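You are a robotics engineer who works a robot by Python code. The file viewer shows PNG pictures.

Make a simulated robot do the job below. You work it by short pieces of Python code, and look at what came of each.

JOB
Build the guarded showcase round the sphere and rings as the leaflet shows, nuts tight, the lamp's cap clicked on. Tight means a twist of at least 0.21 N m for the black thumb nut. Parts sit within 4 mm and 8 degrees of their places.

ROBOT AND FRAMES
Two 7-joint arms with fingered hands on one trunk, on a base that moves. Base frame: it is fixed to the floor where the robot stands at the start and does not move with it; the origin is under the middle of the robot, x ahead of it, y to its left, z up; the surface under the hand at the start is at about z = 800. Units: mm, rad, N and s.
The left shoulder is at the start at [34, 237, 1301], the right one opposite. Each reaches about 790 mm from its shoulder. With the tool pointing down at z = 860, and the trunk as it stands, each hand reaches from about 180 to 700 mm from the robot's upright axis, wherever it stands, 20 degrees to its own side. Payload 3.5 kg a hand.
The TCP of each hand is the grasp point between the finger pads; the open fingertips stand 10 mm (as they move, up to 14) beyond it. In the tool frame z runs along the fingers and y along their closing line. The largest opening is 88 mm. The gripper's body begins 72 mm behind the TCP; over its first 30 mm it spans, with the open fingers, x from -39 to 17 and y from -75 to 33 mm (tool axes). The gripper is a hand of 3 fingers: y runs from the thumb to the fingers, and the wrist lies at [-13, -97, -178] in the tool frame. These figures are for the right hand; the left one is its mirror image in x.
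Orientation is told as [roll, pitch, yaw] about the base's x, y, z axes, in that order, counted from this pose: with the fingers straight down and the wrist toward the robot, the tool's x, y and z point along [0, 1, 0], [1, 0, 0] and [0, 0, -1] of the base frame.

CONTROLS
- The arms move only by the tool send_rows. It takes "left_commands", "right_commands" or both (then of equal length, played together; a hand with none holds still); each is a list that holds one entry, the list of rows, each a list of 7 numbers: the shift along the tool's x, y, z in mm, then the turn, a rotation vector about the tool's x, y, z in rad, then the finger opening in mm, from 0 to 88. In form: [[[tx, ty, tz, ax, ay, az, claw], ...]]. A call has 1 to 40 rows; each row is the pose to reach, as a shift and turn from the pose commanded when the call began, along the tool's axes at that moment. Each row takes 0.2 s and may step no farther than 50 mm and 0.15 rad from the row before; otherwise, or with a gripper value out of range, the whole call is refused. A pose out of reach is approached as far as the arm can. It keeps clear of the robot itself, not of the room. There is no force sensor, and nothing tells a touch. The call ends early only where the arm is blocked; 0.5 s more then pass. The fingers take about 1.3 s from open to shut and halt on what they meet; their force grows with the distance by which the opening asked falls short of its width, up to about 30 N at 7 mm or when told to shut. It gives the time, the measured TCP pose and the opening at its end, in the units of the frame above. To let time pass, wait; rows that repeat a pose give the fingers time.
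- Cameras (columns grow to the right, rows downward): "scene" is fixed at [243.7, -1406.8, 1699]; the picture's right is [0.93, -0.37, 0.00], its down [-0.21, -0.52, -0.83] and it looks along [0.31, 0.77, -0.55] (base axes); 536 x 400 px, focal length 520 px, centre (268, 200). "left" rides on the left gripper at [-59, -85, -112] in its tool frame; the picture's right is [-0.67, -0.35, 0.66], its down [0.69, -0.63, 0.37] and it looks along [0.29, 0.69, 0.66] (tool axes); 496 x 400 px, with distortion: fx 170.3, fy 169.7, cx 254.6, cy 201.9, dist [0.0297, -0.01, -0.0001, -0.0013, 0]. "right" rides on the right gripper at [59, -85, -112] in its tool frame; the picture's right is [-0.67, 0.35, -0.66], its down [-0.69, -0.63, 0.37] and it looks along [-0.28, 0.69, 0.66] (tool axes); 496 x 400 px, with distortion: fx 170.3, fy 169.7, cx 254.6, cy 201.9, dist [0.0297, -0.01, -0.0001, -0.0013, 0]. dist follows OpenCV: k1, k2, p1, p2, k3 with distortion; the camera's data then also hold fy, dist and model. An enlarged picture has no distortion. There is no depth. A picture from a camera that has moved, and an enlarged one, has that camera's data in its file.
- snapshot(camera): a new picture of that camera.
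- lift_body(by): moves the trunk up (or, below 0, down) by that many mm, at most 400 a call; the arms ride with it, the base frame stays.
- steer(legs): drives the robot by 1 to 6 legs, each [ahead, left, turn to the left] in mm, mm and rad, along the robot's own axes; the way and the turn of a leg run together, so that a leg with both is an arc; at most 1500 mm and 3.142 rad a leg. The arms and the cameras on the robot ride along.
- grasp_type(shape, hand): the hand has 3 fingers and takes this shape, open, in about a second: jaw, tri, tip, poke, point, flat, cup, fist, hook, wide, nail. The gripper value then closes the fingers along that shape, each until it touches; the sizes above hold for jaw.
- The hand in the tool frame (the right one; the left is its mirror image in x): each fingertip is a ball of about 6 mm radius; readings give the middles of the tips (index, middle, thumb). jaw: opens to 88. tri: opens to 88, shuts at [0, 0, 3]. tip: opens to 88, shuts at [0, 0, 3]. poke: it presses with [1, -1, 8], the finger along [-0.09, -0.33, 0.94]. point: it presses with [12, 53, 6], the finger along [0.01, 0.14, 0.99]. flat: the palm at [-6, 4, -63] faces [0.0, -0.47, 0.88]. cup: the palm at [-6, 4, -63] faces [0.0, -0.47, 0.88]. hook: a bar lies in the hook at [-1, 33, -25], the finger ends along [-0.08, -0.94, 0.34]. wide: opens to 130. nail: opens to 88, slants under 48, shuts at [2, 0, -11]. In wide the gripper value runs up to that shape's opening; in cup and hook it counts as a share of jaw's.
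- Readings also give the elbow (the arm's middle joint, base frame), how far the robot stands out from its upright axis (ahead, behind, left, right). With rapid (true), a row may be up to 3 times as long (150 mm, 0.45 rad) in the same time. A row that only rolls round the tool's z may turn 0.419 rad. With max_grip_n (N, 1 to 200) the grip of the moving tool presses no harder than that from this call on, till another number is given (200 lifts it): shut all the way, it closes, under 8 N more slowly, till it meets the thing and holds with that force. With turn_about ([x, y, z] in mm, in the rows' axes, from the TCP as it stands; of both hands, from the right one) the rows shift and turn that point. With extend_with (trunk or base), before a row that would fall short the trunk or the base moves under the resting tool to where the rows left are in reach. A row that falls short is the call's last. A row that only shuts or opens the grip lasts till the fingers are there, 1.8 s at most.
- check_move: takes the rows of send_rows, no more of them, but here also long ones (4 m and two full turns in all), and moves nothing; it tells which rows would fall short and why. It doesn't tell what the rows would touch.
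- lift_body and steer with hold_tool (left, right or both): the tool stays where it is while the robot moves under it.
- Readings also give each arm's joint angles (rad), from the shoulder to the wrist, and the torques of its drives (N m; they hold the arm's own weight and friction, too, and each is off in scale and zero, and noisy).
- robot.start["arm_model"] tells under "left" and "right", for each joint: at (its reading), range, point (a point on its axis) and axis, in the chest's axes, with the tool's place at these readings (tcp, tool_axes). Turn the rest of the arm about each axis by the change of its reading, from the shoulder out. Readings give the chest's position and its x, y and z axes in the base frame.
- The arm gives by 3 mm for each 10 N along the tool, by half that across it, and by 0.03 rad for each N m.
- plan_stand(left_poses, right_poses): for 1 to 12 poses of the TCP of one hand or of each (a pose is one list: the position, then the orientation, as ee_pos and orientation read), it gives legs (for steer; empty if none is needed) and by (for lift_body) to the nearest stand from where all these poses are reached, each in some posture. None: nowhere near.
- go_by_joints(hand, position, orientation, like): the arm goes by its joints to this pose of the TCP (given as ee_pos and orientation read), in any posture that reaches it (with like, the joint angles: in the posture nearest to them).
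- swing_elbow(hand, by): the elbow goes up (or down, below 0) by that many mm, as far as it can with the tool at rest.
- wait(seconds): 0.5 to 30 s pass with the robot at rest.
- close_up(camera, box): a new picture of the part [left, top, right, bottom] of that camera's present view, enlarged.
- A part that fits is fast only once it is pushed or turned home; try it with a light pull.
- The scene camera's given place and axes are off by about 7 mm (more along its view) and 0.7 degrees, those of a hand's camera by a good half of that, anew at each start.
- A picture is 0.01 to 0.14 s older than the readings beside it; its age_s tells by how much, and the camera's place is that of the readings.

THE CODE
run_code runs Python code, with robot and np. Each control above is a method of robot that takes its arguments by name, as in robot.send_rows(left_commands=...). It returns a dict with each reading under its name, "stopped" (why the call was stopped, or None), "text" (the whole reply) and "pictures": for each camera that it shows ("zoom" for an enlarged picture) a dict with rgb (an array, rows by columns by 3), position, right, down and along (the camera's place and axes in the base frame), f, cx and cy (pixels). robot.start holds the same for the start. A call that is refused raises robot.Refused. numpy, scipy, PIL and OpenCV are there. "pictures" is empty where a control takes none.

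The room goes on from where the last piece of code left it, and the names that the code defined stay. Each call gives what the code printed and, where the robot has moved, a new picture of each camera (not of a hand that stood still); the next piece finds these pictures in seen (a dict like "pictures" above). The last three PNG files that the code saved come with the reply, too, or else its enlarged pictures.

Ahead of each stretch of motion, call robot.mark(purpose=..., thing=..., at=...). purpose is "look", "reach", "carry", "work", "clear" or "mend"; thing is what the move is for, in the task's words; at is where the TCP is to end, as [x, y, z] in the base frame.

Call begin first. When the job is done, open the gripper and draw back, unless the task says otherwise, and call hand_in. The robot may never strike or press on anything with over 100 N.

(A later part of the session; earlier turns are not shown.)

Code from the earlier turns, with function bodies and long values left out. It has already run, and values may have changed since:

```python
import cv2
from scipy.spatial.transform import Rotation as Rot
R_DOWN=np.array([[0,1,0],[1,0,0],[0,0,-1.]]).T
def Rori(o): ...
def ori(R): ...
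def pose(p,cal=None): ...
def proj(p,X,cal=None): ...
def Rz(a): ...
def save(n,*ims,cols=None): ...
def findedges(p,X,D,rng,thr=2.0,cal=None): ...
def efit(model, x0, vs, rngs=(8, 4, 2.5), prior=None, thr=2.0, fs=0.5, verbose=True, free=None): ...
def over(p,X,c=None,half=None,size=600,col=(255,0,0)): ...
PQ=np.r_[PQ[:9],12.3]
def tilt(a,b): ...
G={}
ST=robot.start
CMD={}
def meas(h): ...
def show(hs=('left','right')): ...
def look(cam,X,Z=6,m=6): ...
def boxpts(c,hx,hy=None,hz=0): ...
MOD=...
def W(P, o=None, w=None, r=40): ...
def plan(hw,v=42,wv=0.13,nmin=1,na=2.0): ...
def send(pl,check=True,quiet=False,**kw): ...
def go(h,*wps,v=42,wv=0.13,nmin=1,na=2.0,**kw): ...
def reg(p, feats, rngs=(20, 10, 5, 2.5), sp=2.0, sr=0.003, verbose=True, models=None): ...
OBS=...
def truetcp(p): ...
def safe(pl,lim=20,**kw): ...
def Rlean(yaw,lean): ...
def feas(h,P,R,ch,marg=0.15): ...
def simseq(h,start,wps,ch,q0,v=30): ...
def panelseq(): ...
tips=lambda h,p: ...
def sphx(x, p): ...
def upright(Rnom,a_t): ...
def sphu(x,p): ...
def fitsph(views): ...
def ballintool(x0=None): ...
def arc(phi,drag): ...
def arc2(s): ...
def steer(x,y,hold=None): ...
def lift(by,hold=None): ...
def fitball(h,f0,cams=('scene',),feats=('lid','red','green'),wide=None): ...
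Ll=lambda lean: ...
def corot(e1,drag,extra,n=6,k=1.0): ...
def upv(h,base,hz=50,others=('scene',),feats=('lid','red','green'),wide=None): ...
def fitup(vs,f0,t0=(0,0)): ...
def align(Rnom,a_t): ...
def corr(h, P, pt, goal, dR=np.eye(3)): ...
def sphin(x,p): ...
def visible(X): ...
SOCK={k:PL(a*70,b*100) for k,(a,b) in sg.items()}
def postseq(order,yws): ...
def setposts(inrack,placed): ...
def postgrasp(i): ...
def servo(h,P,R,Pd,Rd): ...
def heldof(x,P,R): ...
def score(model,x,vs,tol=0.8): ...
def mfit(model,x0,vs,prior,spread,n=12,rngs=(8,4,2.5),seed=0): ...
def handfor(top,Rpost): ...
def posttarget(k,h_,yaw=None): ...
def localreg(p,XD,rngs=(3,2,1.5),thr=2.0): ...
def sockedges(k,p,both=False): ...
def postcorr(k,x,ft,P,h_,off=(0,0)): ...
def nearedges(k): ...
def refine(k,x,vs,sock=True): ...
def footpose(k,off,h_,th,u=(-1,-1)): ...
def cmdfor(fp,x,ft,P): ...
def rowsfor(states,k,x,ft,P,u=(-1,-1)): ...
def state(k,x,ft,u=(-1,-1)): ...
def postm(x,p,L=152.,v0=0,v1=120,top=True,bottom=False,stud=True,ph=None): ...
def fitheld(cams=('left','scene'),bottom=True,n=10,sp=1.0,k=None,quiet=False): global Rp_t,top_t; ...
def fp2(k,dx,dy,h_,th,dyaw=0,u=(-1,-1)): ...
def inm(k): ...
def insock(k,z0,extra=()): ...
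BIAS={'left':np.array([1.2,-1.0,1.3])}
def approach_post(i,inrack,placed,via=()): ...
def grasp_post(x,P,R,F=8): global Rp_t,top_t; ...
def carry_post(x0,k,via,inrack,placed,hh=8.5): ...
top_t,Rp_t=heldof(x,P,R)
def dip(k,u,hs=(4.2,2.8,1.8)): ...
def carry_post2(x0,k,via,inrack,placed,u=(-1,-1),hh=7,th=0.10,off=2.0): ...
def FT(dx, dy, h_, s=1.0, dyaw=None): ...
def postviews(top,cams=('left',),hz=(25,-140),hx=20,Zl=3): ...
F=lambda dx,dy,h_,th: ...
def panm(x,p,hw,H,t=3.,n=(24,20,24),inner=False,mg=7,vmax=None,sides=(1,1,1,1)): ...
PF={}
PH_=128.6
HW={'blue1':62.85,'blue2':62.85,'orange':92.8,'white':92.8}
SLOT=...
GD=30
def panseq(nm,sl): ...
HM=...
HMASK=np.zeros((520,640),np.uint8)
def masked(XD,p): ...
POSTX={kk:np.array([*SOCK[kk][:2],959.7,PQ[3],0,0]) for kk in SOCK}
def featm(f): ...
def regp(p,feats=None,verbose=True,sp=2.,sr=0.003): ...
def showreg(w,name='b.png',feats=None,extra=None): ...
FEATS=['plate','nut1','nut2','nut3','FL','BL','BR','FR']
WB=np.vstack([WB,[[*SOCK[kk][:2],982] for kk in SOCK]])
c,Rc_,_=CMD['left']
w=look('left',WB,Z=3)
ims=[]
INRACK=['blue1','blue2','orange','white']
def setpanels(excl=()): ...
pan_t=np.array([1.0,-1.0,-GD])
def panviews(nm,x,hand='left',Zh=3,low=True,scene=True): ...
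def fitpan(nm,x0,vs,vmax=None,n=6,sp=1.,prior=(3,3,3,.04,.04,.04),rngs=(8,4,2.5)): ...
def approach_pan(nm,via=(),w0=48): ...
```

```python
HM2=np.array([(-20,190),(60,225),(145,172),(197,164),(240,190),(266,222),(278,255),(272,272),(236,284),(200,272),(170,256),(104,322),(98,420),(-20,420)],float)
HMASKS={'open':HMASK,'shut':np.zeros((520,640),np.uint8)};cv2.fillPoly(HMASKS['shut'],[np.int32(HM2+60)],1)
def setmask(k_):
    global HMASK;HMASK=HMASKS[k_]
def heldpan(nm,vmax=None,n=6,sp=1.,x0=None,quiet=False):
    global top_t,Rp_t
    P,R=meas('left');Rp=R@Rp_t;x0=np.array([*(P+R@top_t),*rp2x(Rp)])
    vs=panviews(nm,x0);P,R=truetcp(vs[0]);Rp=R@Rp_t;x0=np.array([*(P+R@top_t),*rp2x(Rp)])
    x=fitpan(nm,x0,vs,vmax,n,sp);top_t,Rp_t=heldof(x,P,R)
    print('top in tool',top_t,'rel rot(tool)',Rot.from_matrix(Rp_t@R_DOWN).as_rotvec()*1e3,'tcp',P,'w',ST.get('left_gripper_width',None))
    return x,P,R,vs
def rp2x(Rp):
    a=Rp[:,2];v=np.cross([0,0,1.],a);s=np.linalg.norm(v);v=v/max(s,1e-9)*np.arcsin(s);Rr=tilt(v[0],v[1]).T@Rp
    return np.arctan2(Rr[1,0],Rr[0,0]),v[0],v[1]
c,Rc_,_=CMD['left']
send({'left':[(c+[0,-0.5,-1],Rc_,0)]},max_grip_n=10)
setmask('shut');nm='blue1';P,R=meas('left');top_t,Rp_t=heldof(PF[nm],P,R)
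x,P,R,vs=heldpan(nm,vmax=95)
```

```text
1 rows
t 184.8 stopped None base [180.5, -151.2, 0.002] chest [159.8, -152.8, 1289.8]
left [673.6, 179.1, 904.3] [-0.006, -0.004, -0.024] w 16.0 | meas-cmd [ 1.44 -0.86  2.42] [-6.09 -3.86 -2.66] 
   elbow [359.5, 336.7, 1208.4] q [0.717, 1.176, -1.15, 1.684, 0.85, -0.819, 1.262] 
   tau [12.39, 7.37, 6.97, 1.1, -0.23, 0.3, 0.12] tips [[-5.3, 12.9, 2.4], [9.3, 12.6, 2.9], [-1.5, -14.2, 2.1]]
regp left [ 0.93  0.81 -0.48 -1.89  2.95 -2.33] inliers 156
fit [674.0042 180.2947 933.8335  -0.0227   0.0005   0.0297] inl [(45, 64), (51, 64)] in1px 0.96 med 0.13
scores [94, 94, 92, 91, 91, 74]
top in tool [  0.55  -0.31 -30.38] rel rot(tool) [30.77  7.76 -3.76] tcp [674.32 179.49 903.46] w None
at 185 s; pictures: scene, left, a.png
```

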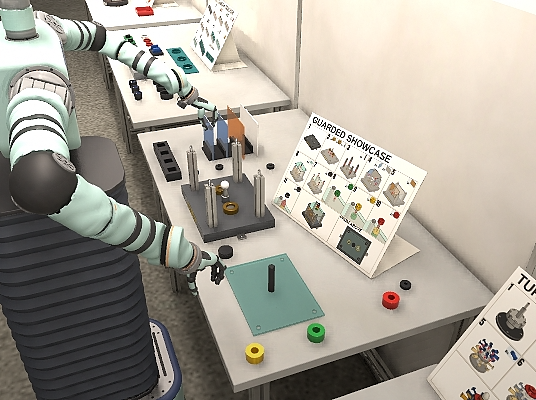

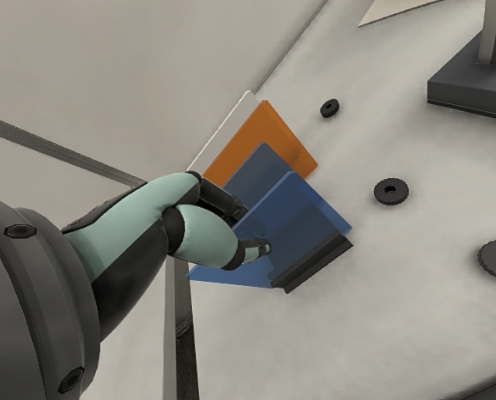

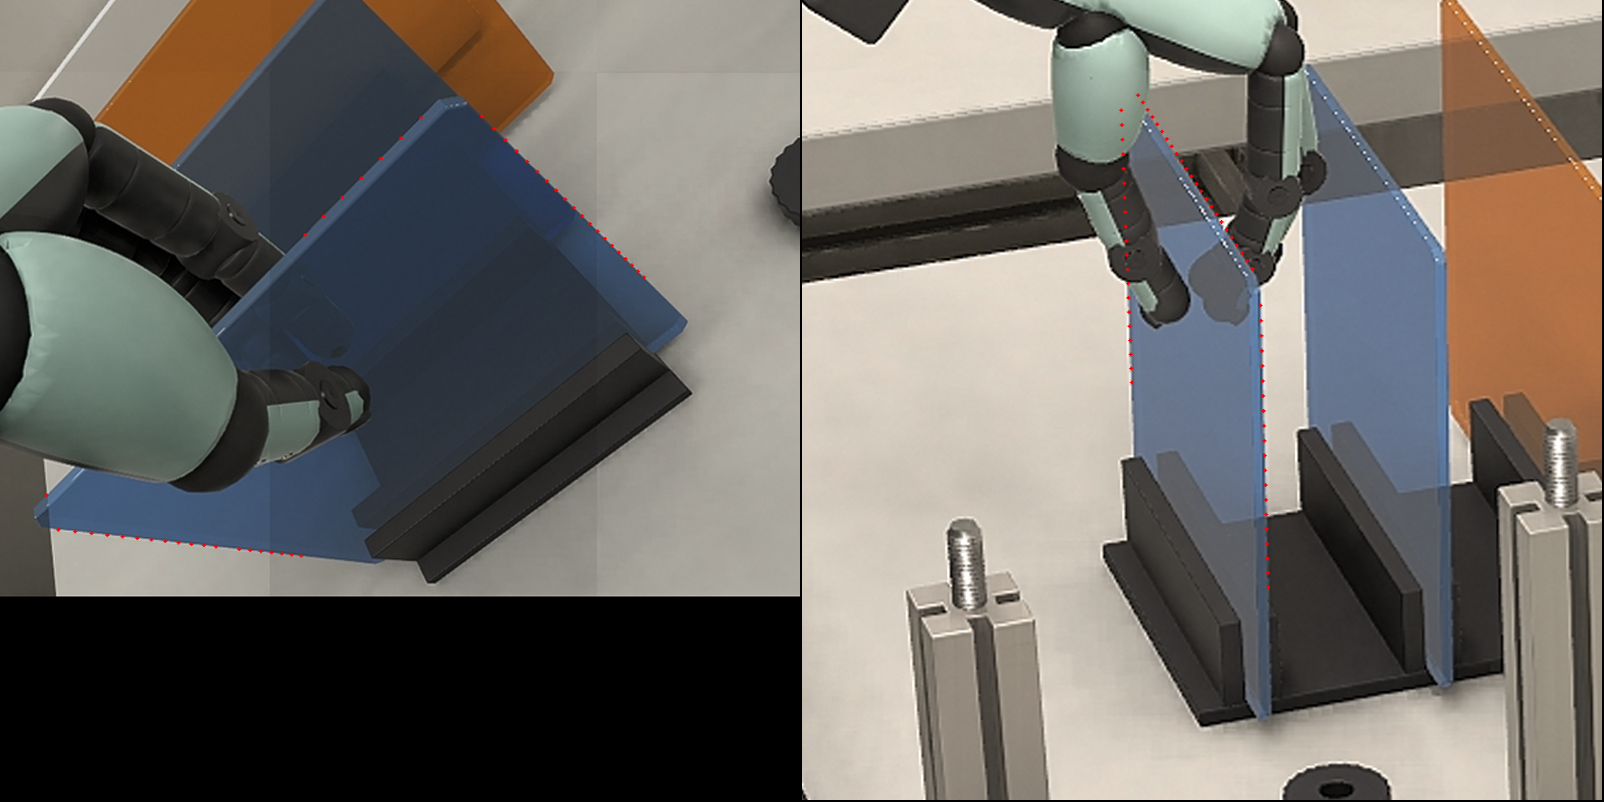

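```python
def pantarget(sl,h_,dn=0,dw=0,dyaw=0,roll=0,lean=0):
    # panel pose: bottom centre h_ above post tops; dn along normal, dw along width
    b,yw,_=SLOT[sl];Rp=Rz(yw+dyaw)@Rot.from_rotvec([roll,lean,0]).as_matrix()
    bot=np.r_[b[:2],959.7+h_]+Rz(yw)@[dn,dw,0];return bot,Rp
def panstate(nm,sl,x):
    b,yw,_=SLOT[sl];Rp=tilt(x[4],x[5])@Rz(x[3]);o=np.r_[b[:2],959.7];out=[]
    for s_ in(-1,1): out.append(Rz(-yw)@(x[:3]+Rp@[0,s_*HW[nm],-PH_]-o)-[0,s_*HW[nm],0])
    rv=Rot.from_matrix(Rz(-yw)@Rp).as_rotvec()
    print('corners (normal,width,z): -',out[0],' +',out[1],' roll,lean,yaw mrad',rv*1e3);return np.array(out),rv
def pancmd(sl,x,P,*a,**k_):
    bot,Rp=pantarget(sl,*a,**k_);R0=tilt(x[4],x[5])@Rz(x[3]);b0=x[:3]-R0[:,2]*PH_
    return corr('left',P,b0,bot,Rp@R0.T)
def carry_pan(nm,sl,via=(),hh=25,zup=1045):
    global top_t,Rp_t
    INRACK.remove(nm);setpanels()
    P,R=truetcp(vs[0]);c,Rc_,_=CMD['left']
    bot,Rp=pantarget(sl,hh);Rh=Rp@(R_DOWN.T).T.T if False else None
    Rh=Rp@R_DOWN;Pd=bot+[0,0,PH_]-Rh@np.array([top_t[0],-1.0,top_t[2]])
    c3,R3_=servo('left',P,R,Pd,Rh)
    robot.mark(purpose='carry',thing=nm.rstrip('12')+' panel to its slots',at=[float(Pd[0]),float(Pd[1]),929.])
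    p1=plan({'left':[W(c+[-0.8,0,40],Rc_,0)]},v=16,na=1.2)['left']
    old=CMD['left'];CMD['left']=[p1[-1][0],p1[-1][1],0]
    p2=plan({'left':[W([c[0]-1,c[1],zup],Rc_,0,25),*[W([v_[0],v_[1],c3[2]+10],None if len(v_)<3 else v_[2],0,50) for v_ in via],W(c3+[0,0,10],R3_,0,8),W(c3,R3_)]},v=40,wv=0.125,na=2.2)['left'];CMD['left']=old
    return {'left':p1+p2}
r=robot.snapshot(camera='left');print([k_ for k_ in r.keys()])
pl=carry_pan('blue1','L',via=[(655,95,-0.6)])
for P_,R_,w_ in pl['left']: print(P_,ori(R_)[2].round(2), 'bottom %.0f'%(P_[2]-PH_+GD))
```

```text
['stopped', 'text', 'taken', 'pictures']
[672.01 179.96 909.45] -0.02 bottom 811
[671.76 179.96 921.88] -0.02 bottom 823
[671.51 179.96 934.32] -0.02 bottom 836
[671.36 179.96 941.88] -0.02 bottom 843
[671.34 179.96 955.33] -0.02 bottom 857
[671.27 179.96 989.1 ] -0.02 bottom 891
[ 671.09  179.4  1027.55] -0.03 bottom 929
[ 668.1   163.84 1053.31] -0.13 bottom 955
[ 664.74  146.19 1063.42] -0.25 bottom 965
[ 661.34  128.46 1072.76] -0.37 bottom 974
[ 657.73  110.3  1080.37] -0.49 bottom 982
[ 653.87   91.64 1085.97] -0.61 bottom 987
[ 649.76   72.49 1089.59] -0.73 bottom 991
[ 645.4    52.84 1091.23] -0.85 bottom 993
[ 640.85   32.81 1091.34] -0.97 bottom 993
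[ 636.28   12.75 1091.34] -1.09 bottom 993
[ 631.72   -7.3  1091.34] -1.21 bottom 993
[ 627.15  -27.36 1091.34] -1.33 bottom 993
[ 622.59  -47.42 1091.34] -1.45 bottom 993
[ 618.58  -65.02 1090.85] -1.56 bottom 992
[ 617.57  -69.45 1081.34] -1.59 bottom 983
at 185 s; pictures: none, as the robot has not moved
```

```python
safe(pl)
sl='L';Rp_t=R_DOWN.T@np.eye(3)
x,P,R,vs=heldpan(nm,n=10,sp=1.5);panstate(nm,sl,x)
```

```text
left end elbow [ 459.73  258.4  1258.09] q [ 1.18  0.92 -1.09  1.75  2.13 -1.23 -0.31] bad [] column 247 
   near: {'blue2': (52, 0, 'palm')}
21 rows
t 190.2 stopped None base [180.5, -151.2, 0.002] chest [159.9, -152.7, 1292.2]
left [617.2, -71.1, 1084.1] [0.008, 0.001, -1.584] w 0.9 | meas-cmd [-0.37 -1.65  2.76] [-0.06 -0.03  1.92] 
   elbow [459.3, 258.8, 1259.4] q [1.161, 0.922, -1.066, 1.766, 2.121, -1.243, -0.29] 
   tau [16.7, 4.67, 8.6, 0.81, 0.1, 0.59, 0.17] tips [[-5.2, 4.8, 3.6], [9.0, 5.9, 2.9], [0.1, -5.4, 2.4]]
regp left [-1.35 -0.8  -0.72  0.92 -0.84 -2.13] inliers 586
fit [ 619.2563  -74.9562 1106.0271   -1.5894    0.0745    0.0453] inl [(58, 88), (74, 88)] in1px 0.98 med 0.19
scores [131, 107, 105, 97, 95, 64, 56, 18, 15, 14]
top in tool [  3.74   2.94 -22.65] rel rot(tool) [ 71.78 -55.39   3.66] tcp [ 615.77  -71.92 1083.35] w None
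corners (normal,width,z): - [-3.2  -6.87 21.15]  + [-3.6  -7.   15.28]  roll,lean,yaw mrad [-46.75  73.61   1.47]
at 190 s; pictures: scene, left, a.png
```

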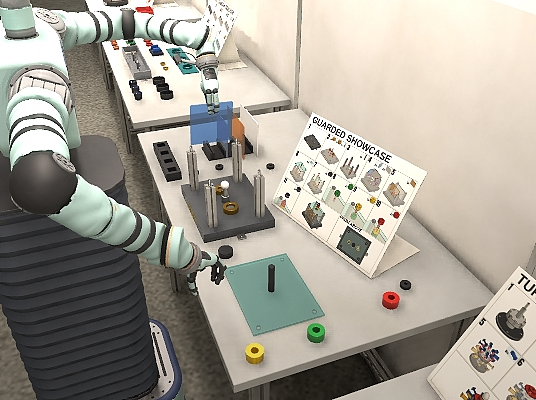

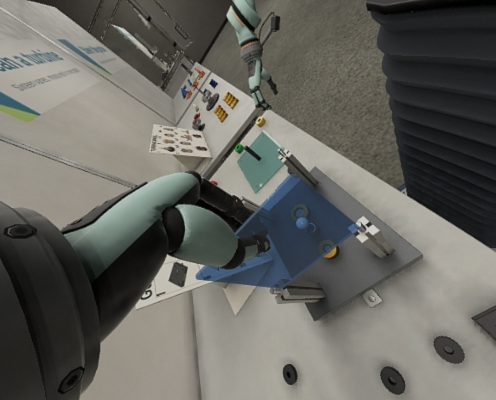

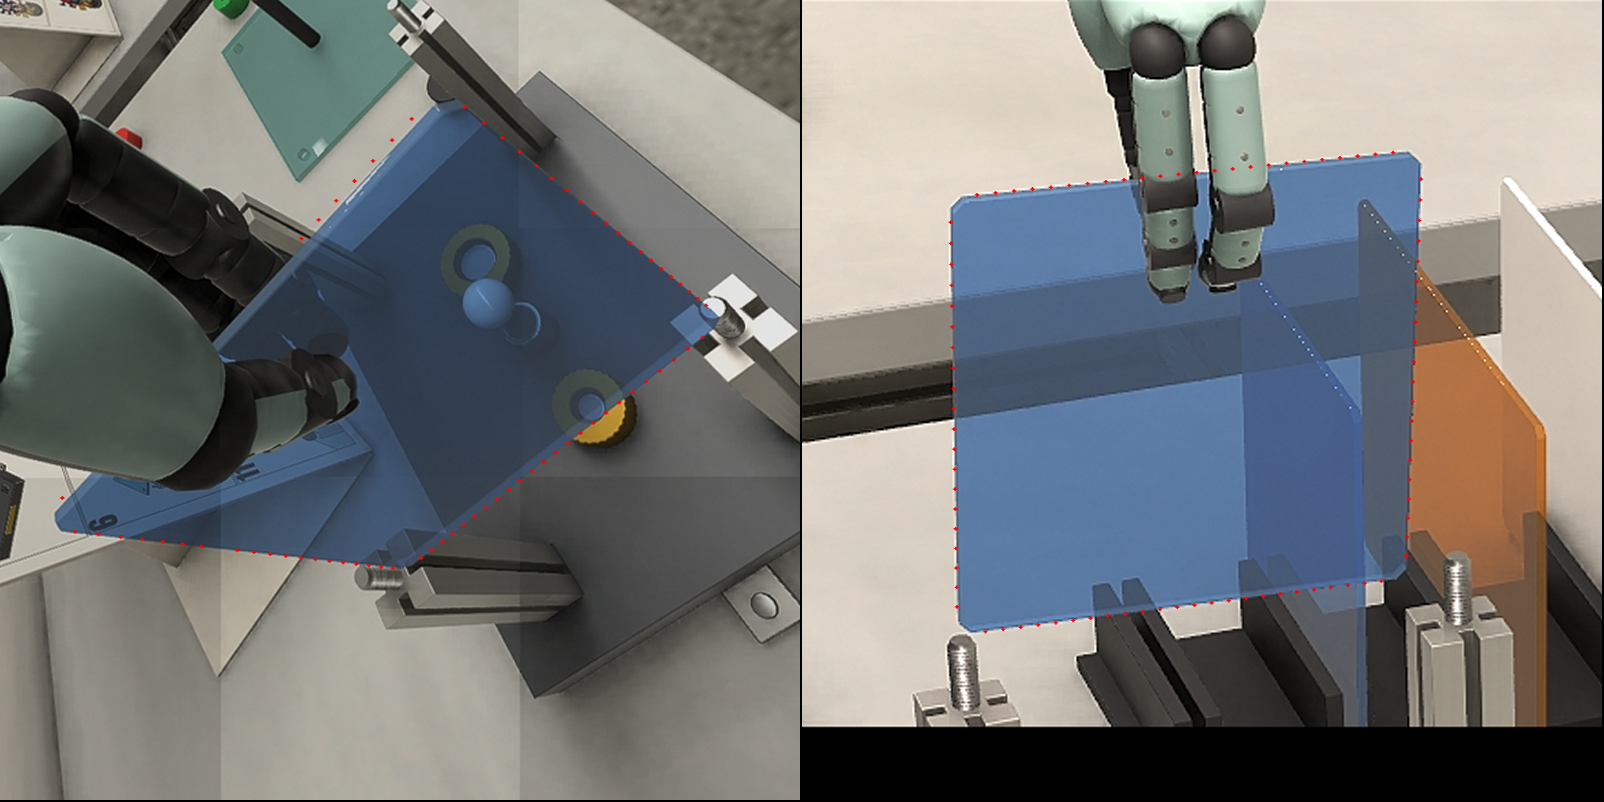

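```python
m=lambda x,p:masked(panm(x,p,x[6],x[7],x[8]),p)
best=[]
for ln in (0.0,0.02,0.04,0.06,0.08):
    x0=x.copy();R0=tilt(x[4],x[5])@Rz(x[3]);b0=x[:3]-R0[:,2]*PH_
    x0[4]=ln;x0[:3]=b0+tilt(x0[4],x0[5])[:,2]*PH_
    y=efit(m,[*x0,62.85,128.6,3],vs,prior=[3,3,3,.04,.04,.04,1,2,0.001],rngs=(10,5,2.5));print(score(m,y,vs));best.append((score(m,y,vs),y))
y=max(best,key=lambda b:b[0])[1]
save('a.png',*[over(p,visible(m(y,p)[0]),c=y[:3]-[0,0,64],half=min(p['f']*(HW[nm]+45)/np.linalg.norm(y[:3]-[0,0,64]-p['position']),420),size=950) for p in vs])
```

```text
fit [ 618.9347  -67.497  1102.7518   -1.6093    0.0103    0.0388   63.4201  124.4994    3.    ] inl [(48, 88), (70, 88)] in1px 0.71 med 0.33
81
fit [ 619.2366  -74.543  1105.7038   -1.5916    0.0714    0.045    62.887   128.1331    3.    ] inl [(61, 88), (83, 88)] in1px 0.94 med 0.13
141
fit [ 619.1774  -74.1925 1105.472    -1.5938    0.0687    0.0443   62.8766  127.8627    3.    ] inl [(66, 88), (84, 88)] in1px 0.97 med 0.21
145
fit [ 619.1769  -74.2179 1105.5152   -1.5939    0.0688    0.0441   62.8757  127.9064    3.    ] inl [(64, 88), (83, 88)] in1px 0.97 med 0.20
142
fit [ 619.1121  -74.1549 1105.4901   -1.5939    0.0683    0.0439   62.8717  127.8706    3.    ] inl [(66, 88), (84, 88)] in1px 0.97 med 0.21
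142
at 190 s; pictures: a.png
```

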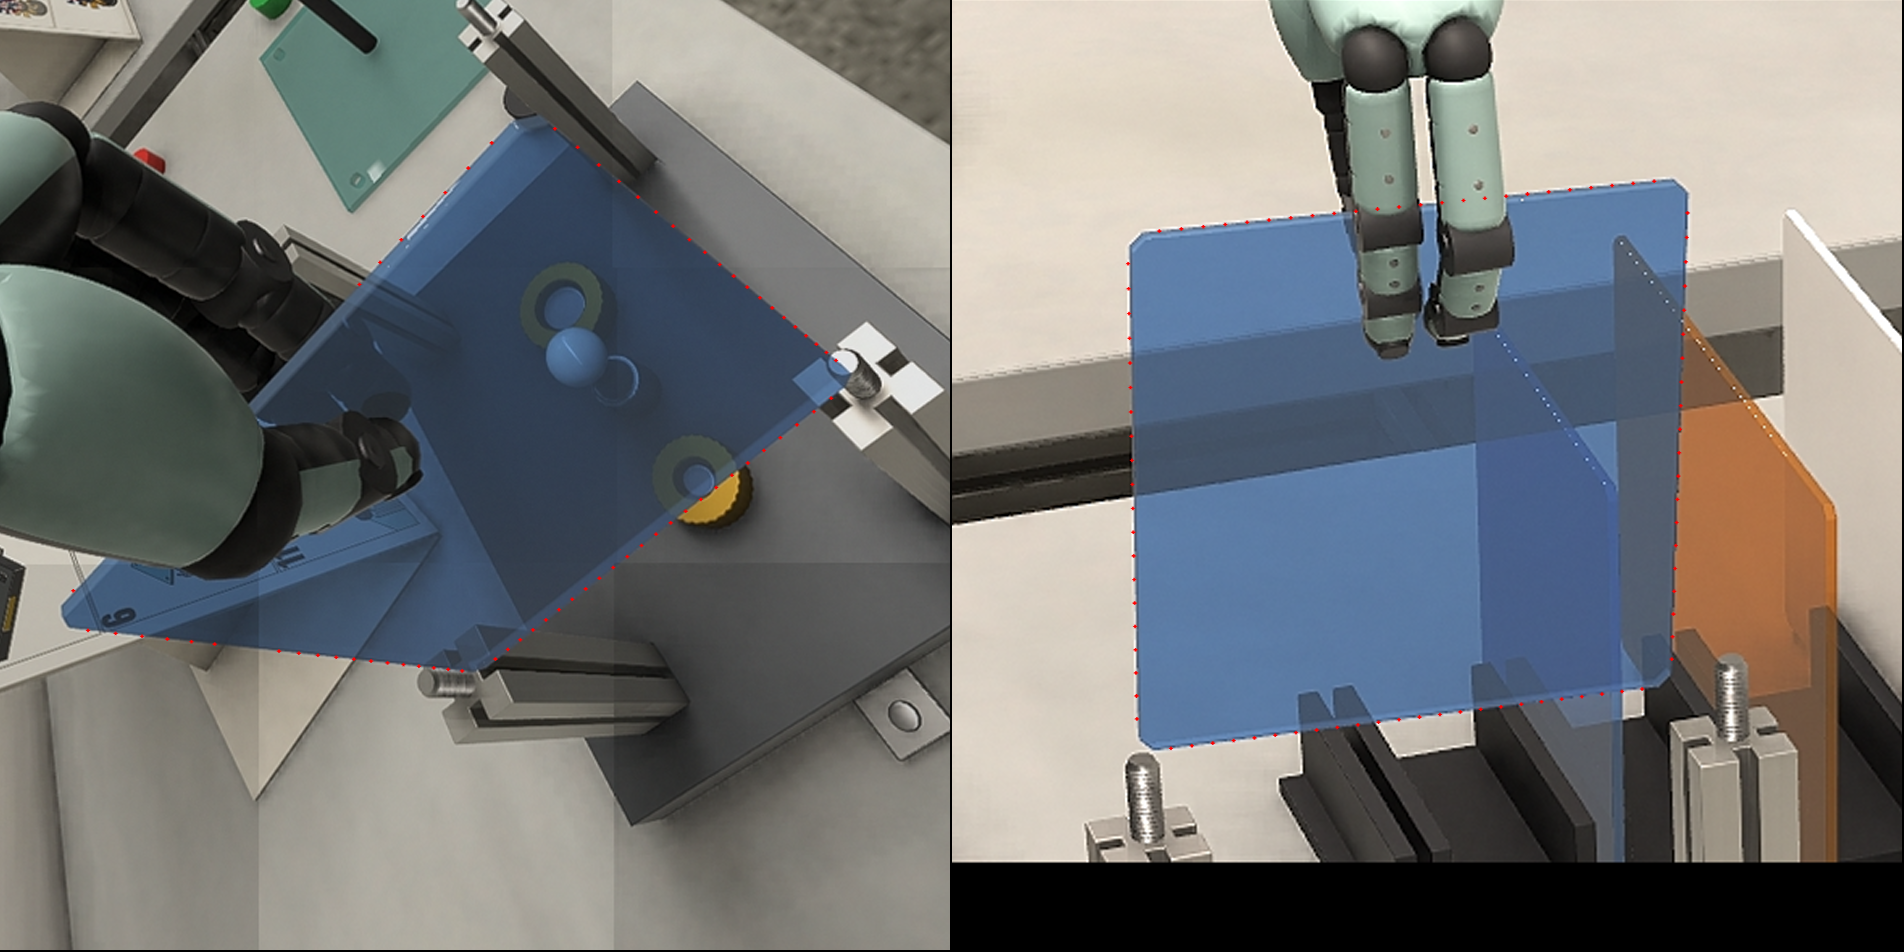

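```python
PH_=127.9
x=y[:6].copy();top_t,Rp_t=heldof(x,P,R);panstate(nm,sl,x)
def heldpan(nm,vmax=None,n=6,sp=1.,x0=None,quiet=False):
    global top_t,Rp_t
    P,R=meas('left');Rp=R@Rp_t;x0=np.array([*(P+R@top_t),*rp2x(Rp)])
    vs=panviews(nm,x0);P,R=truetcp(vs[0]);Rp=R@Rp_t;x0=np.array([*(P+R@top_t),*rp2x(Rp)])
    x=fitpan(nm,x0,vs,vmax,n,sp,rngs=(10,5,2.5));top_t,Rp_t=heldof(x,P,R)
    print('top in tool',top_t,'rel rot(tool)',Rot.from_matrix(Rp_t@R_DOWN).as_rotvec()*1e3,'tcp',P)
    return x,P,R,vs
C=lambda *a,**k_:pancmd(sl,x,P,*a,**k_)
pl=plan({'left':[W(*C(19,0,-0.5,0,-0.04,0.02),0,3),W(*C(7,0,0,0,-0.035,0))]},v=9,wv=0.04,na=1.2)
safe(pl);x,P,R,vs=heldpan(nm,n=10,sp=1.2);panstate(nm,sl,x)
```

```text
corners (normal,width,z): - [-3.45 -6.78 21.18]  + [-3.29 -6.91 15.42]  roll,lean,yaw mrad [-45.73  67.68  -2.88]
left end elbow [ 450.94  264.07 1239.41] q [ 1.08  0.92 -1.03  1.73  2.13 -1.2  -0.4 ] bad [] column 238 
   near: {}
4 rows
t 191.3 stopped None base [180.5, -151.2, 0.002] chest [160.0, -152.9, 1292.2]
left [624.6, -67.9, 1072.4] [0.02, -0.068, -1.587] w 0.9 | meas-cmd [ 1.23 -2.1   2.14] [-1.39 -1.73 -4.69] 
   elbow [451.3, 266.5, 1239.9] q [1.089, 0.922, -1.023, 1.737, 2.131, -1.199, -0.396] 
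   tau [17.33, 4.89, 8.67, 1.06, 0.0, 0.63, 0.15] tips [[-5.2, 4.8, 3.6], [9.0, 5.9, 2.9], [-0.8, -5.6, 2.4]]
regp left [-2.33 -0.41 -0.5  -0.15  0.65  0.29] inliers 577
fit [ 626.3087  -68.835  1094.858    -1.5917    0.0065    0.0343] inl [(63, 88), (77, 88)] in1px 0.99 med 0.13
scores [141, 141, 140, 139, 138, 137, 136, 136, 136, 133]
top in tool [  4.53   2.02 -22.81] rel rot(tool) [ 73.97 -53.9    4.55] tcp [ 622.23  -68.31 1071.88]
corners (normal,width,z): - [-1.    1.64  9.5 ]  + [-0.91  1.57  5.17]  roll,lean,yaw mrad [-34.41   5.78  -0.77]
at 191 s; pictures: scene, left, a.png
```

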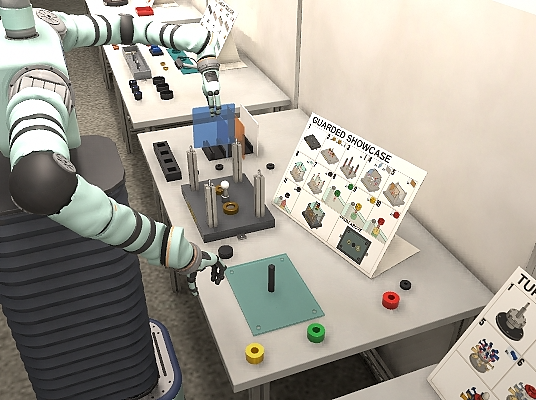

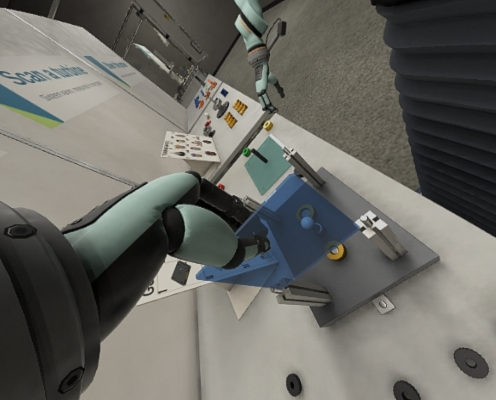

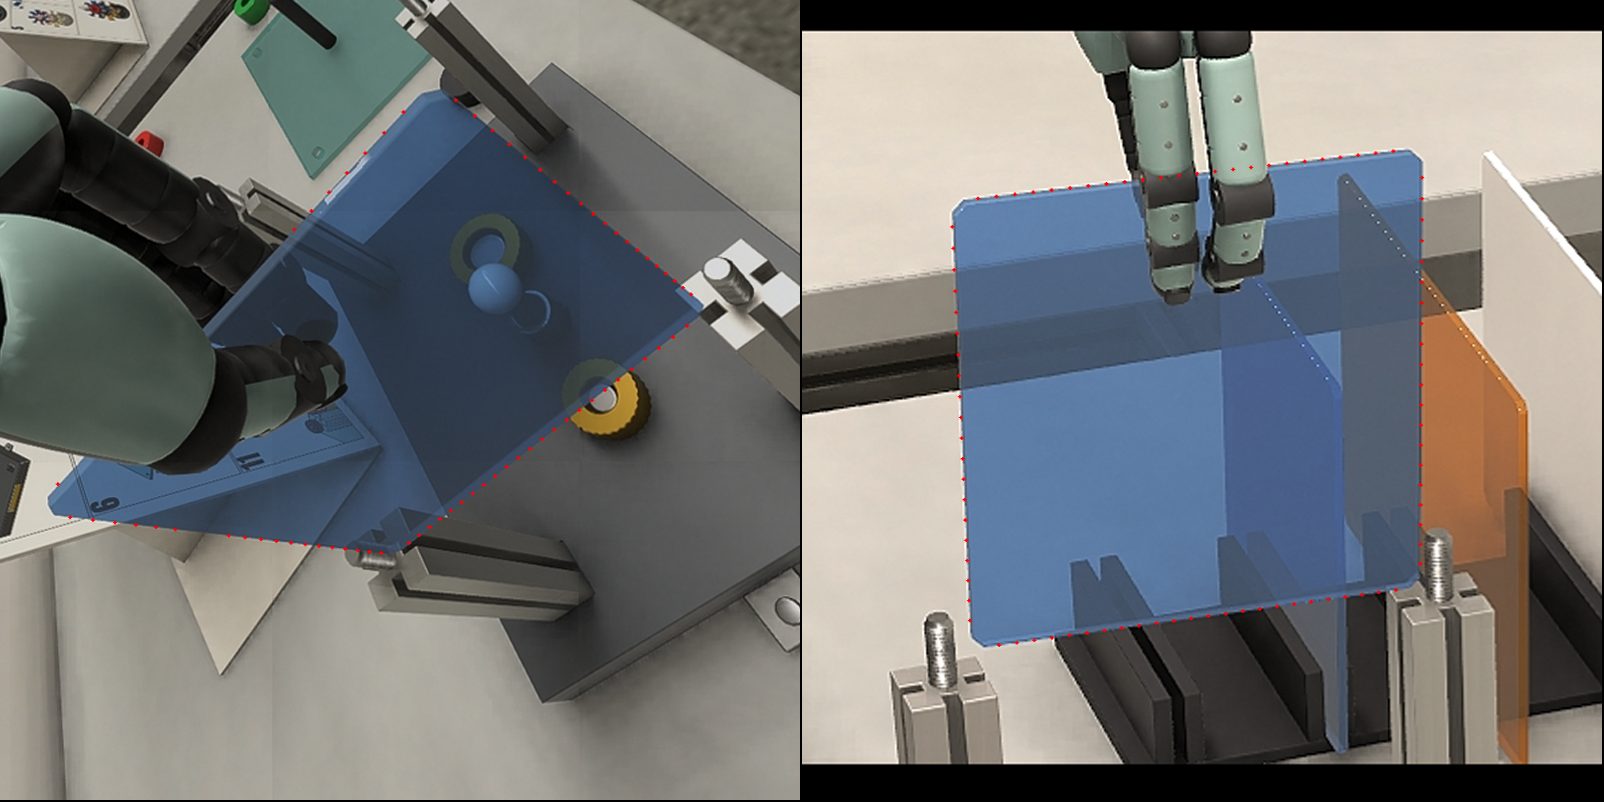

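```python
pl=plan({'left':[W(*C(5.5,0,0,0,-0.03,0),0,1),W(*C(2.8,0,0,0,-0.03,0))]},v=3,wv=0.04,na=1.0)
safe(pl);x,P,R,vs=heldpan(nm,n=5,sp=0.7);panstate(nm,sl,x)
```

```text
left end elbow [ 448.84  265.43 1235.83] q [ 1.07  0.92 -1.02  1.74  2.11 -1.18 -0.41] bad [] column 237 
   near: {}
3 rows
t 192.8 stopped None base [180.5, -151.2, 0.002] chest [159.9, -153.0, 1292.2]
left [622.7, -68.2, 1067.9] [0.026, -0.073, -1.586] w 1.0 | meas-cmd [ 1.4  -2.09  2.18] [-0.6  -3.36 -4.11] 
   elbow [448.8, 265.7, 1236.2] q [1.073, 0.925, -1.021, 1.751, 2.11, -1.182, -0.403] 
   tau [16.37, 5.21, 8.61, 0.84, 0.14, 0.64, 0.11] tips [[-4.0, 5.1, 2.8], [9.0, 5.9, 2.9], [-0.8, -5.6, 2.4]]
regp left [-0.5  -0.93 -1.13 -0.18  1.35 -1.07] inliers 572
fit [ 623.9678  -68.0559 1089.9599   -1.5873   -0.0037    0.0268] inl [(52, 88), (77, 88)] in1px 0.90 med 0.21
scores [117, 115, 115, 114, 112]
top in tool [  2.56   0.51 -23.22] rel rot(tool) [ 69.09 -51.37   0.18] tcp [ 621.96  -69.21 1066.71]
corners (normal,width,z): - [-0.18  0.26  4.09]  + [-0.63  0.21  0.73]  roll,lean,yaw mrad [-26.72  -4.17   3.62]
at 193 s; pictures: scene, left, a.png
```

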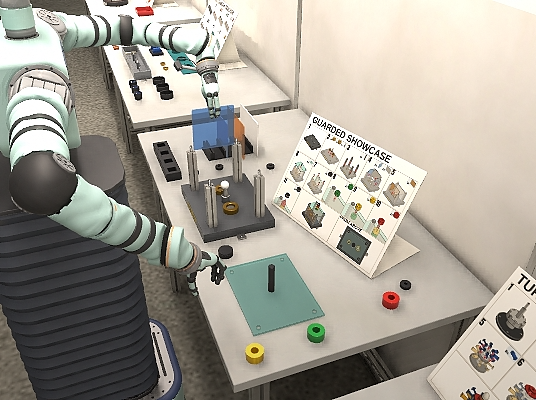

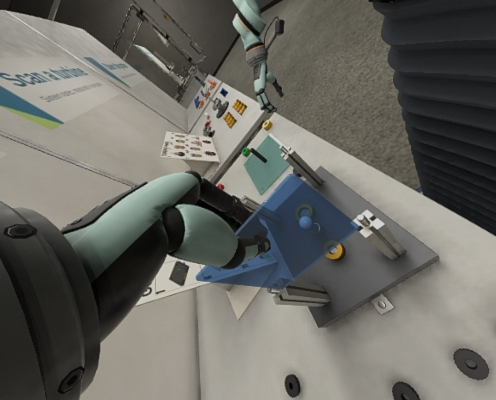

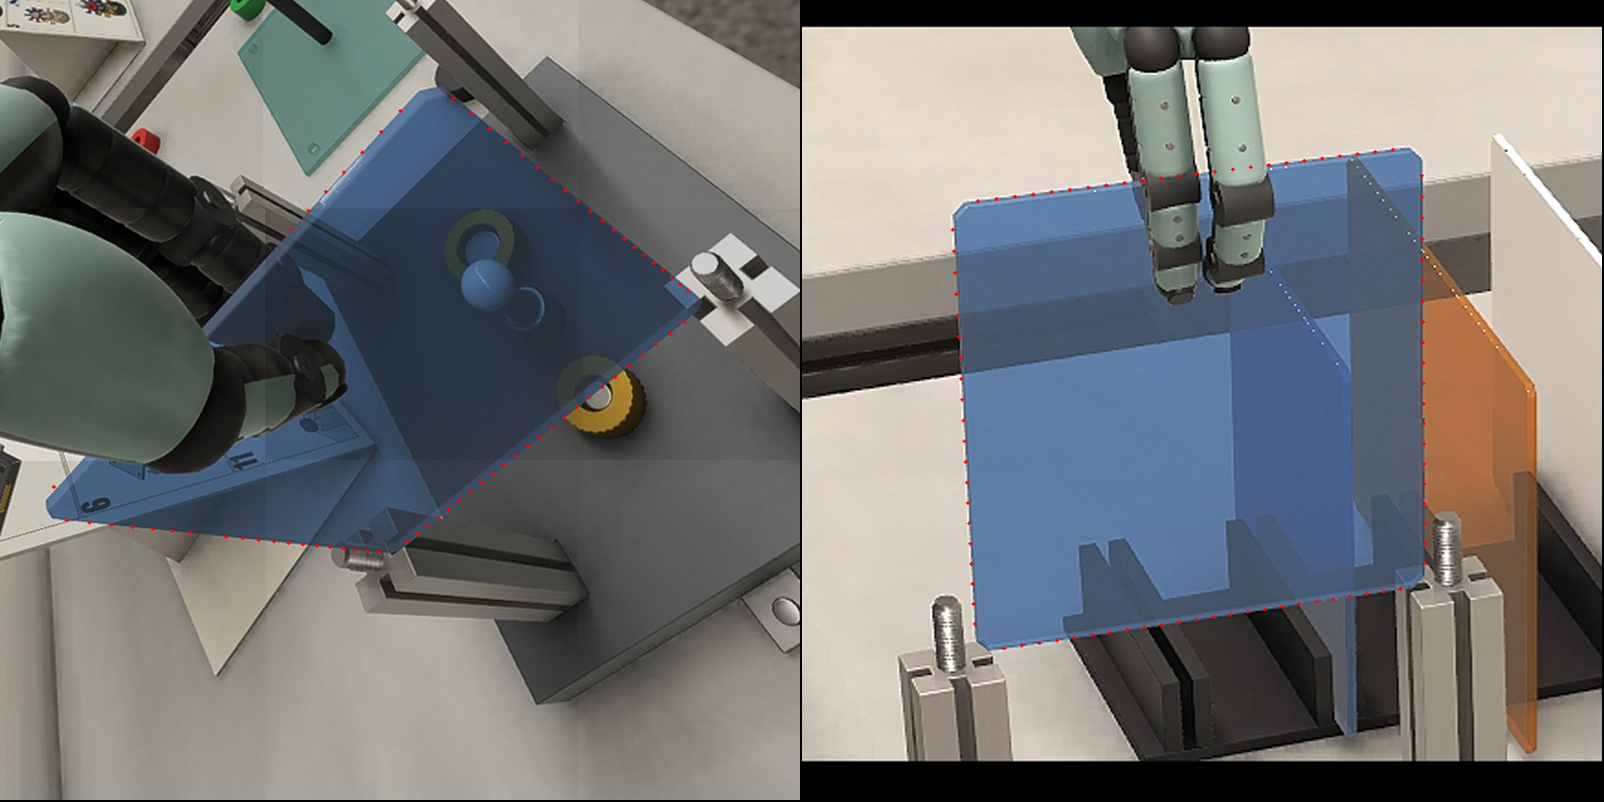

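```python
c,Rc_,_=CMD['left'];nrm=Rz(SLOT[sl][1])[:,0]
pl=plan({'left':[W(c+nrm*0.3+[0,0,-4],Rc_,0,1),W(c+nrm*0.3+[0,0,-11],Rc_)]},v=4,wv=0.04,na=1.0)
safe(pl);x,P,R,vs=heldpan(nm,n=6,sp=0.8);panstate(nm,sl,x)
```

```text
left end elbow [ 447.71  264.15 1229.45] q [ 1.05  0.91 -1.03  1.73  2.09 -1.17 -0.42] bad [] column 233 
   near: {}
4 rows
t 193.8 stopped None base [180.5, -151.2, 0.002] chest [160.0, -152.9, 1292.2]
left [622.3, -66.3, 1057.4] [0.026, -0.072, -1.587] w 1.0 | meas-cmd [1.01 0.11 2.68] [ 0.4  -3.38 -5.12] 
   elbow [448.7, 265.4, 1233.0] q [1.052, 0.916, -1.025, 1.744, 2.093, -1.171, -0.419] 
   tau [16.03, 4.87, 8.27, 1.27, 0.09, 0.53, 0.17] tips [[-4.0, 5.1, 2.8], [9.0, 5.9, 2.9], [-0.8, -5.6, 2.4]]
regp left [-0.76 -1.02  0.27  0.86 -0.23 -0.99] inliers 547
fit [ 623.5086  -67.0825 1079.3301   -1.5898   -0.0132    0.0273] inl [(64, 88), (80, 88)] in1px 0.97 med 0.22
scores [143, 142, 142, 140, 140, 135]
top in tool [  2.6    1.3  -21.63] rel rot(tool) [ 57.4  -53.26   1.57] tcp [ 621.47  -67.29 1057.6 ]
corners (normal,width,z): - [-0.09 -0.26 -6.51]  + [-0.21 -0.3  -9.91]  roll,lean,yaw mrad [-26.99 -13.76   1.12]
at 194 s; pictures: scene, left, a.png
```

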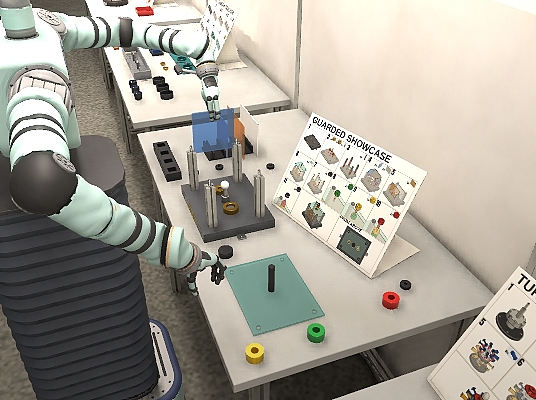

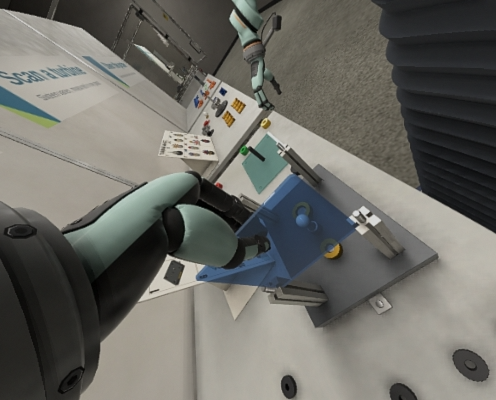

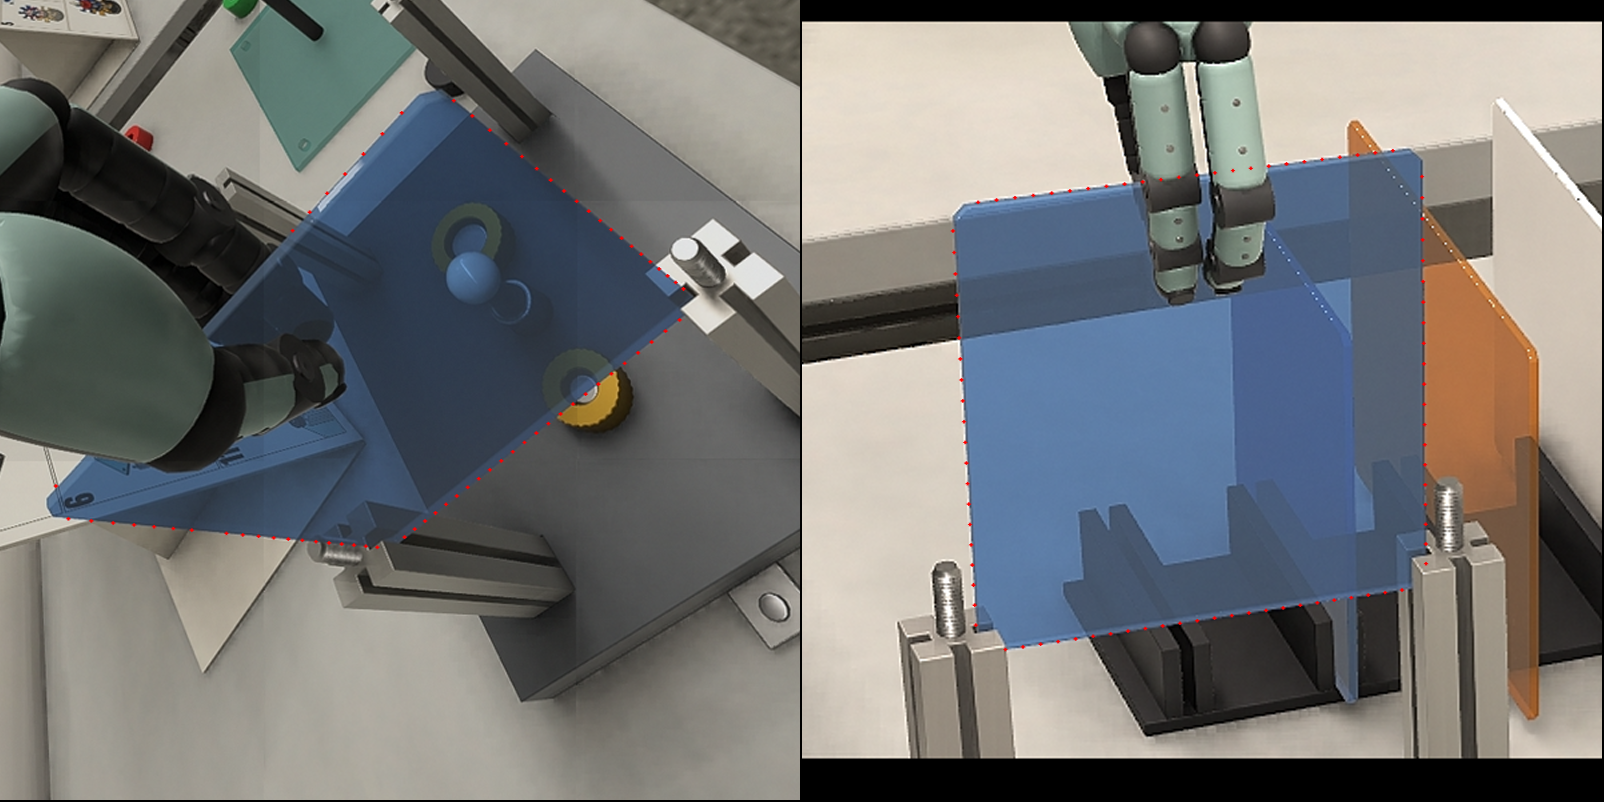

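```python
pl=plan({'left':[W(*C(-30,0,0,0,-0.005,-0.003),0,5),W(*C(-115,0,0,0,0,0),0,3),W(*C(-130.2,0,0,0,0,0))]},v=17,wv=0.04,na=2.5)
safe(pl);x,P,R,vs=heldpan(nm,n=6,sp=0.8);panstate(nm,sl,x)
```

```text
left end elbow [ 430.83  244.34 1161.38] q [ 0.86  0.76 -1.08  1.56  1.89 -1.02 -0.64] bad [] column 195 
   near: {'postFL': (44, 8, 'palm'), 'postBL': (36, 8, 'palm')}
9 rows
t 195.9 stopped None base [180.5, -151.2, 0.002] chest [159.9, -152.9, 1292.2]
left [618.8, -71.2, 935.1] [0.05, -0.065, -1.588] w 1.0 | meas-cmd [ 0.12 -3.24  2.35] [-6.11 -0.13 -3.44] 
   elbow [432.4, 246.7, 1165.0] q [0.853, 0.771, -1.07, 1.588, 1.887, -1.028, -0.625] 
   tau [15.93, 4.3, 7.07, 2.42, 0.17, 0.39, 0.18] tips [[-4.0, 5.1, 2.8], [9.0, 5.9, 2.9], [-0.3, -5.9, 2.4]]
regp left [ -0.91   2.82  -1.06 -13.17   0.99  -0.75] inliers 268
fit [618.4723 -70.1369 957.2087  -1.5909   0.0054   0.001 ] inl [(45, 88), (67, 88)] in1px 0.81 med 0.15
scores [91, 88, 88, 76, 64, 62]
top in tool [  1.84   2.06 -21.85] rel rot(tool) [ 83.48 -50.36   4.26] tcp [617.72 -69.78 935.2 ]
corners (normal,width,z): - [   0.55   -1.94 -130.32]  + [   0.56   -1.94 -130.46]  roll,lean,yaw mrad [-1.07  5.37 -0.04]
at 196 s; pictures: scene, left, a.png
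```

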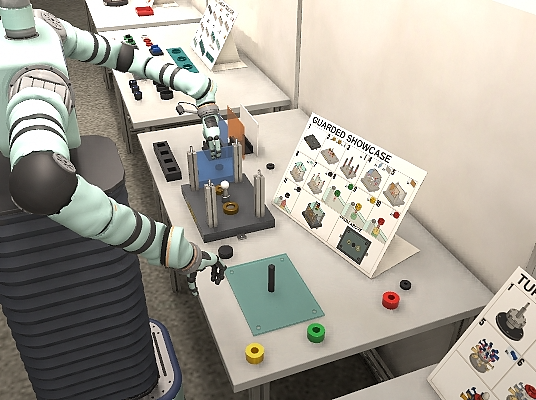

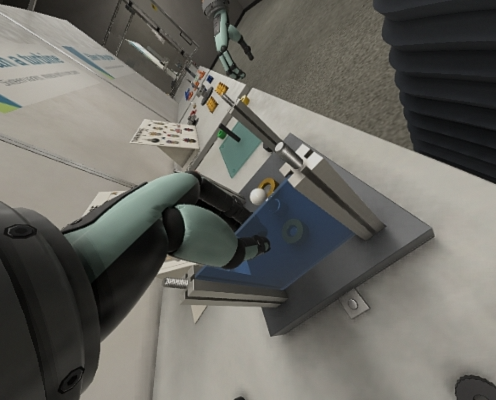

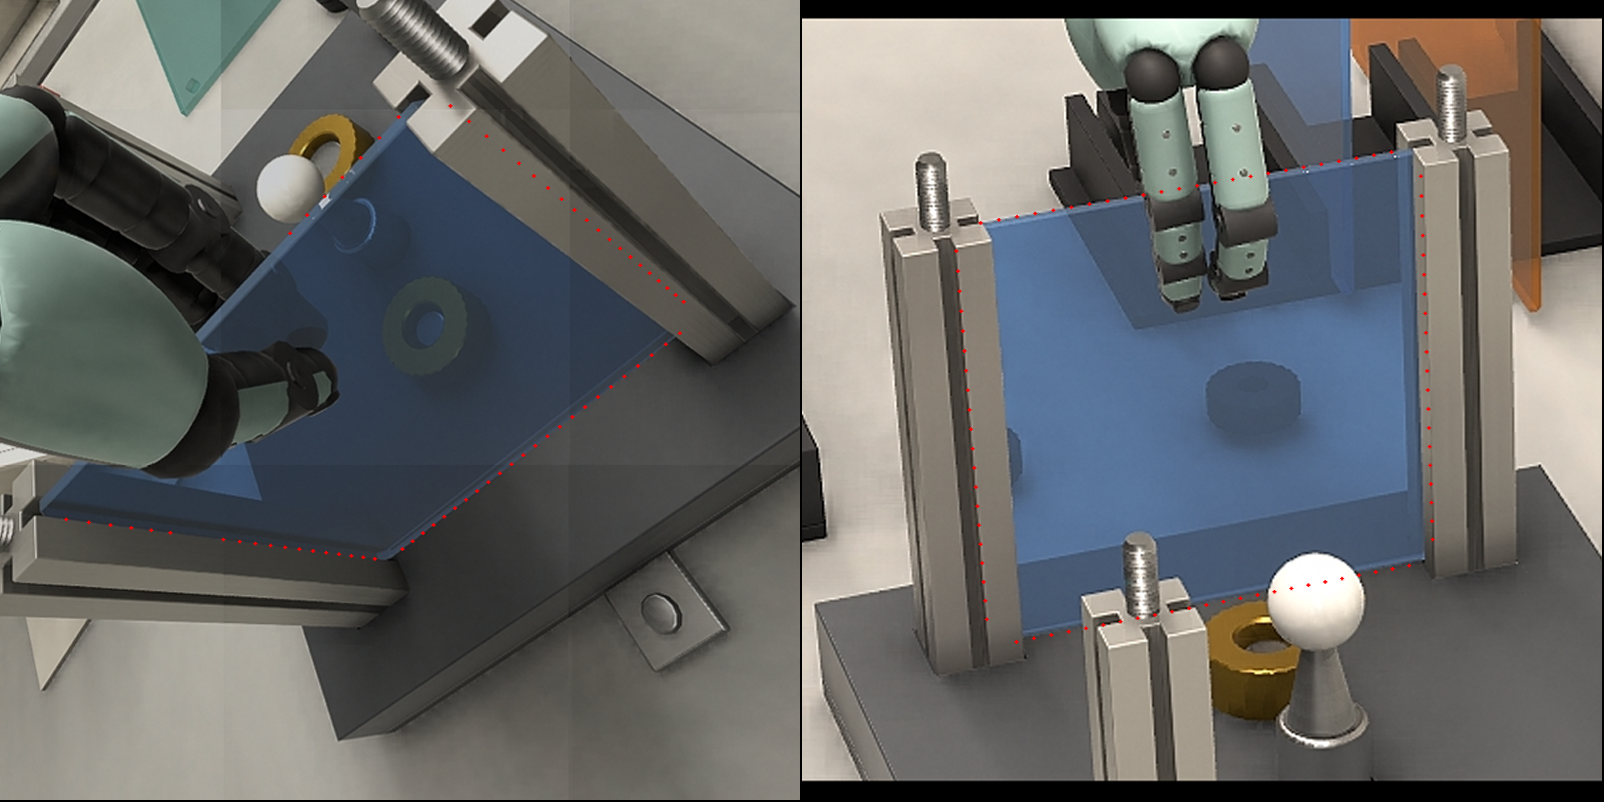

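```python
c,Rc_,_=CMD['left'];robot.mark(purpose='clear',thing='blue panel',at=[float(c[0]),float(c[1]),995.])
send({'left':[(c,Rc_,26)]})
setmask('open');nm='blue2'
x,P,R,vs=approach_pan(nm,via=[W([c[0],c[1]+1,992],Rc_,26,18),W([665,50,1000],-0.8,26,60)])
```

```text
1 rows
t 197.5 stopped None base [180.5, -151.2, 0.002] chest [159.8, -153.0, 1292.2]
left [618.8, -71.7, 934.8] [0.051, -0.062, -1.589] w 25.7 | meas-cmd [ 0.12 -3.74  2.05] [-3.13 -1.18 -4.38] 
   elbow [432.4, 246.7, 1165.0] q [0.853, 0.77, -1.07, 1.587, 1.885, -1.028, -0.625] 
   tau [15.66, 4.54, 7.65, 2.02, 0.13, 0.47, 0.15] tips [[-3.5, 19.0, 3.7], [8.8, 18.1, 2.7], [0.5, -20.1, 3.1]]
left end elbow [ 381.97  308.09 1182.63] q [ 0.73  1.02 -1.03  1.44  0.98 -0.83  1.01] bad [] column 199 
   near: {'postFL': (50, 0, 'palm'), 'postBL': (43, 0, 'palm'), 'orange': (47, 16, 'palm')}
17 rows
t 201.5 stopped None base [180.5, -151.2, 0.002] chest [159.6, -152.4, 1292.3]
left [723.1, 178.3, 904.4] [-0.002, 0.001, -0.025] w 25.9 | meas-cmd [ 1.02 -1.15  1.35] [-1.98  1.05 -3.64] 
   elbow [382.6, 308.5, 1184.4] q [0.728, 1.025, -1.026, 1.456, 0.979, -0.843, 1.019] 
   tau [13.92, 7.4, 7.49, 1.01, -0.21, 0.29, 0.23] tips [[-4.9, 17.8, 2.2], [8.8, 18.1, 2.7], [0.5, -20.1, 3.1]]
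regp left [-0.1   0.26 -0.56 -1.36 -0.74 -1.64] inliers 118
fit [723.2885 178.8999 933.1085  -0.0216   0.0014   0.0251] inl [(24, 64), (54, 64)] in1px 0.97 med 0.08
scores [77, 77, 76]
tcp [723.18 178.26 903.83] [-0.    0.   -0.03] top in tool [  0.54   0.09 -29.28]
at 201 s; pictures: scene, left, a.png
```

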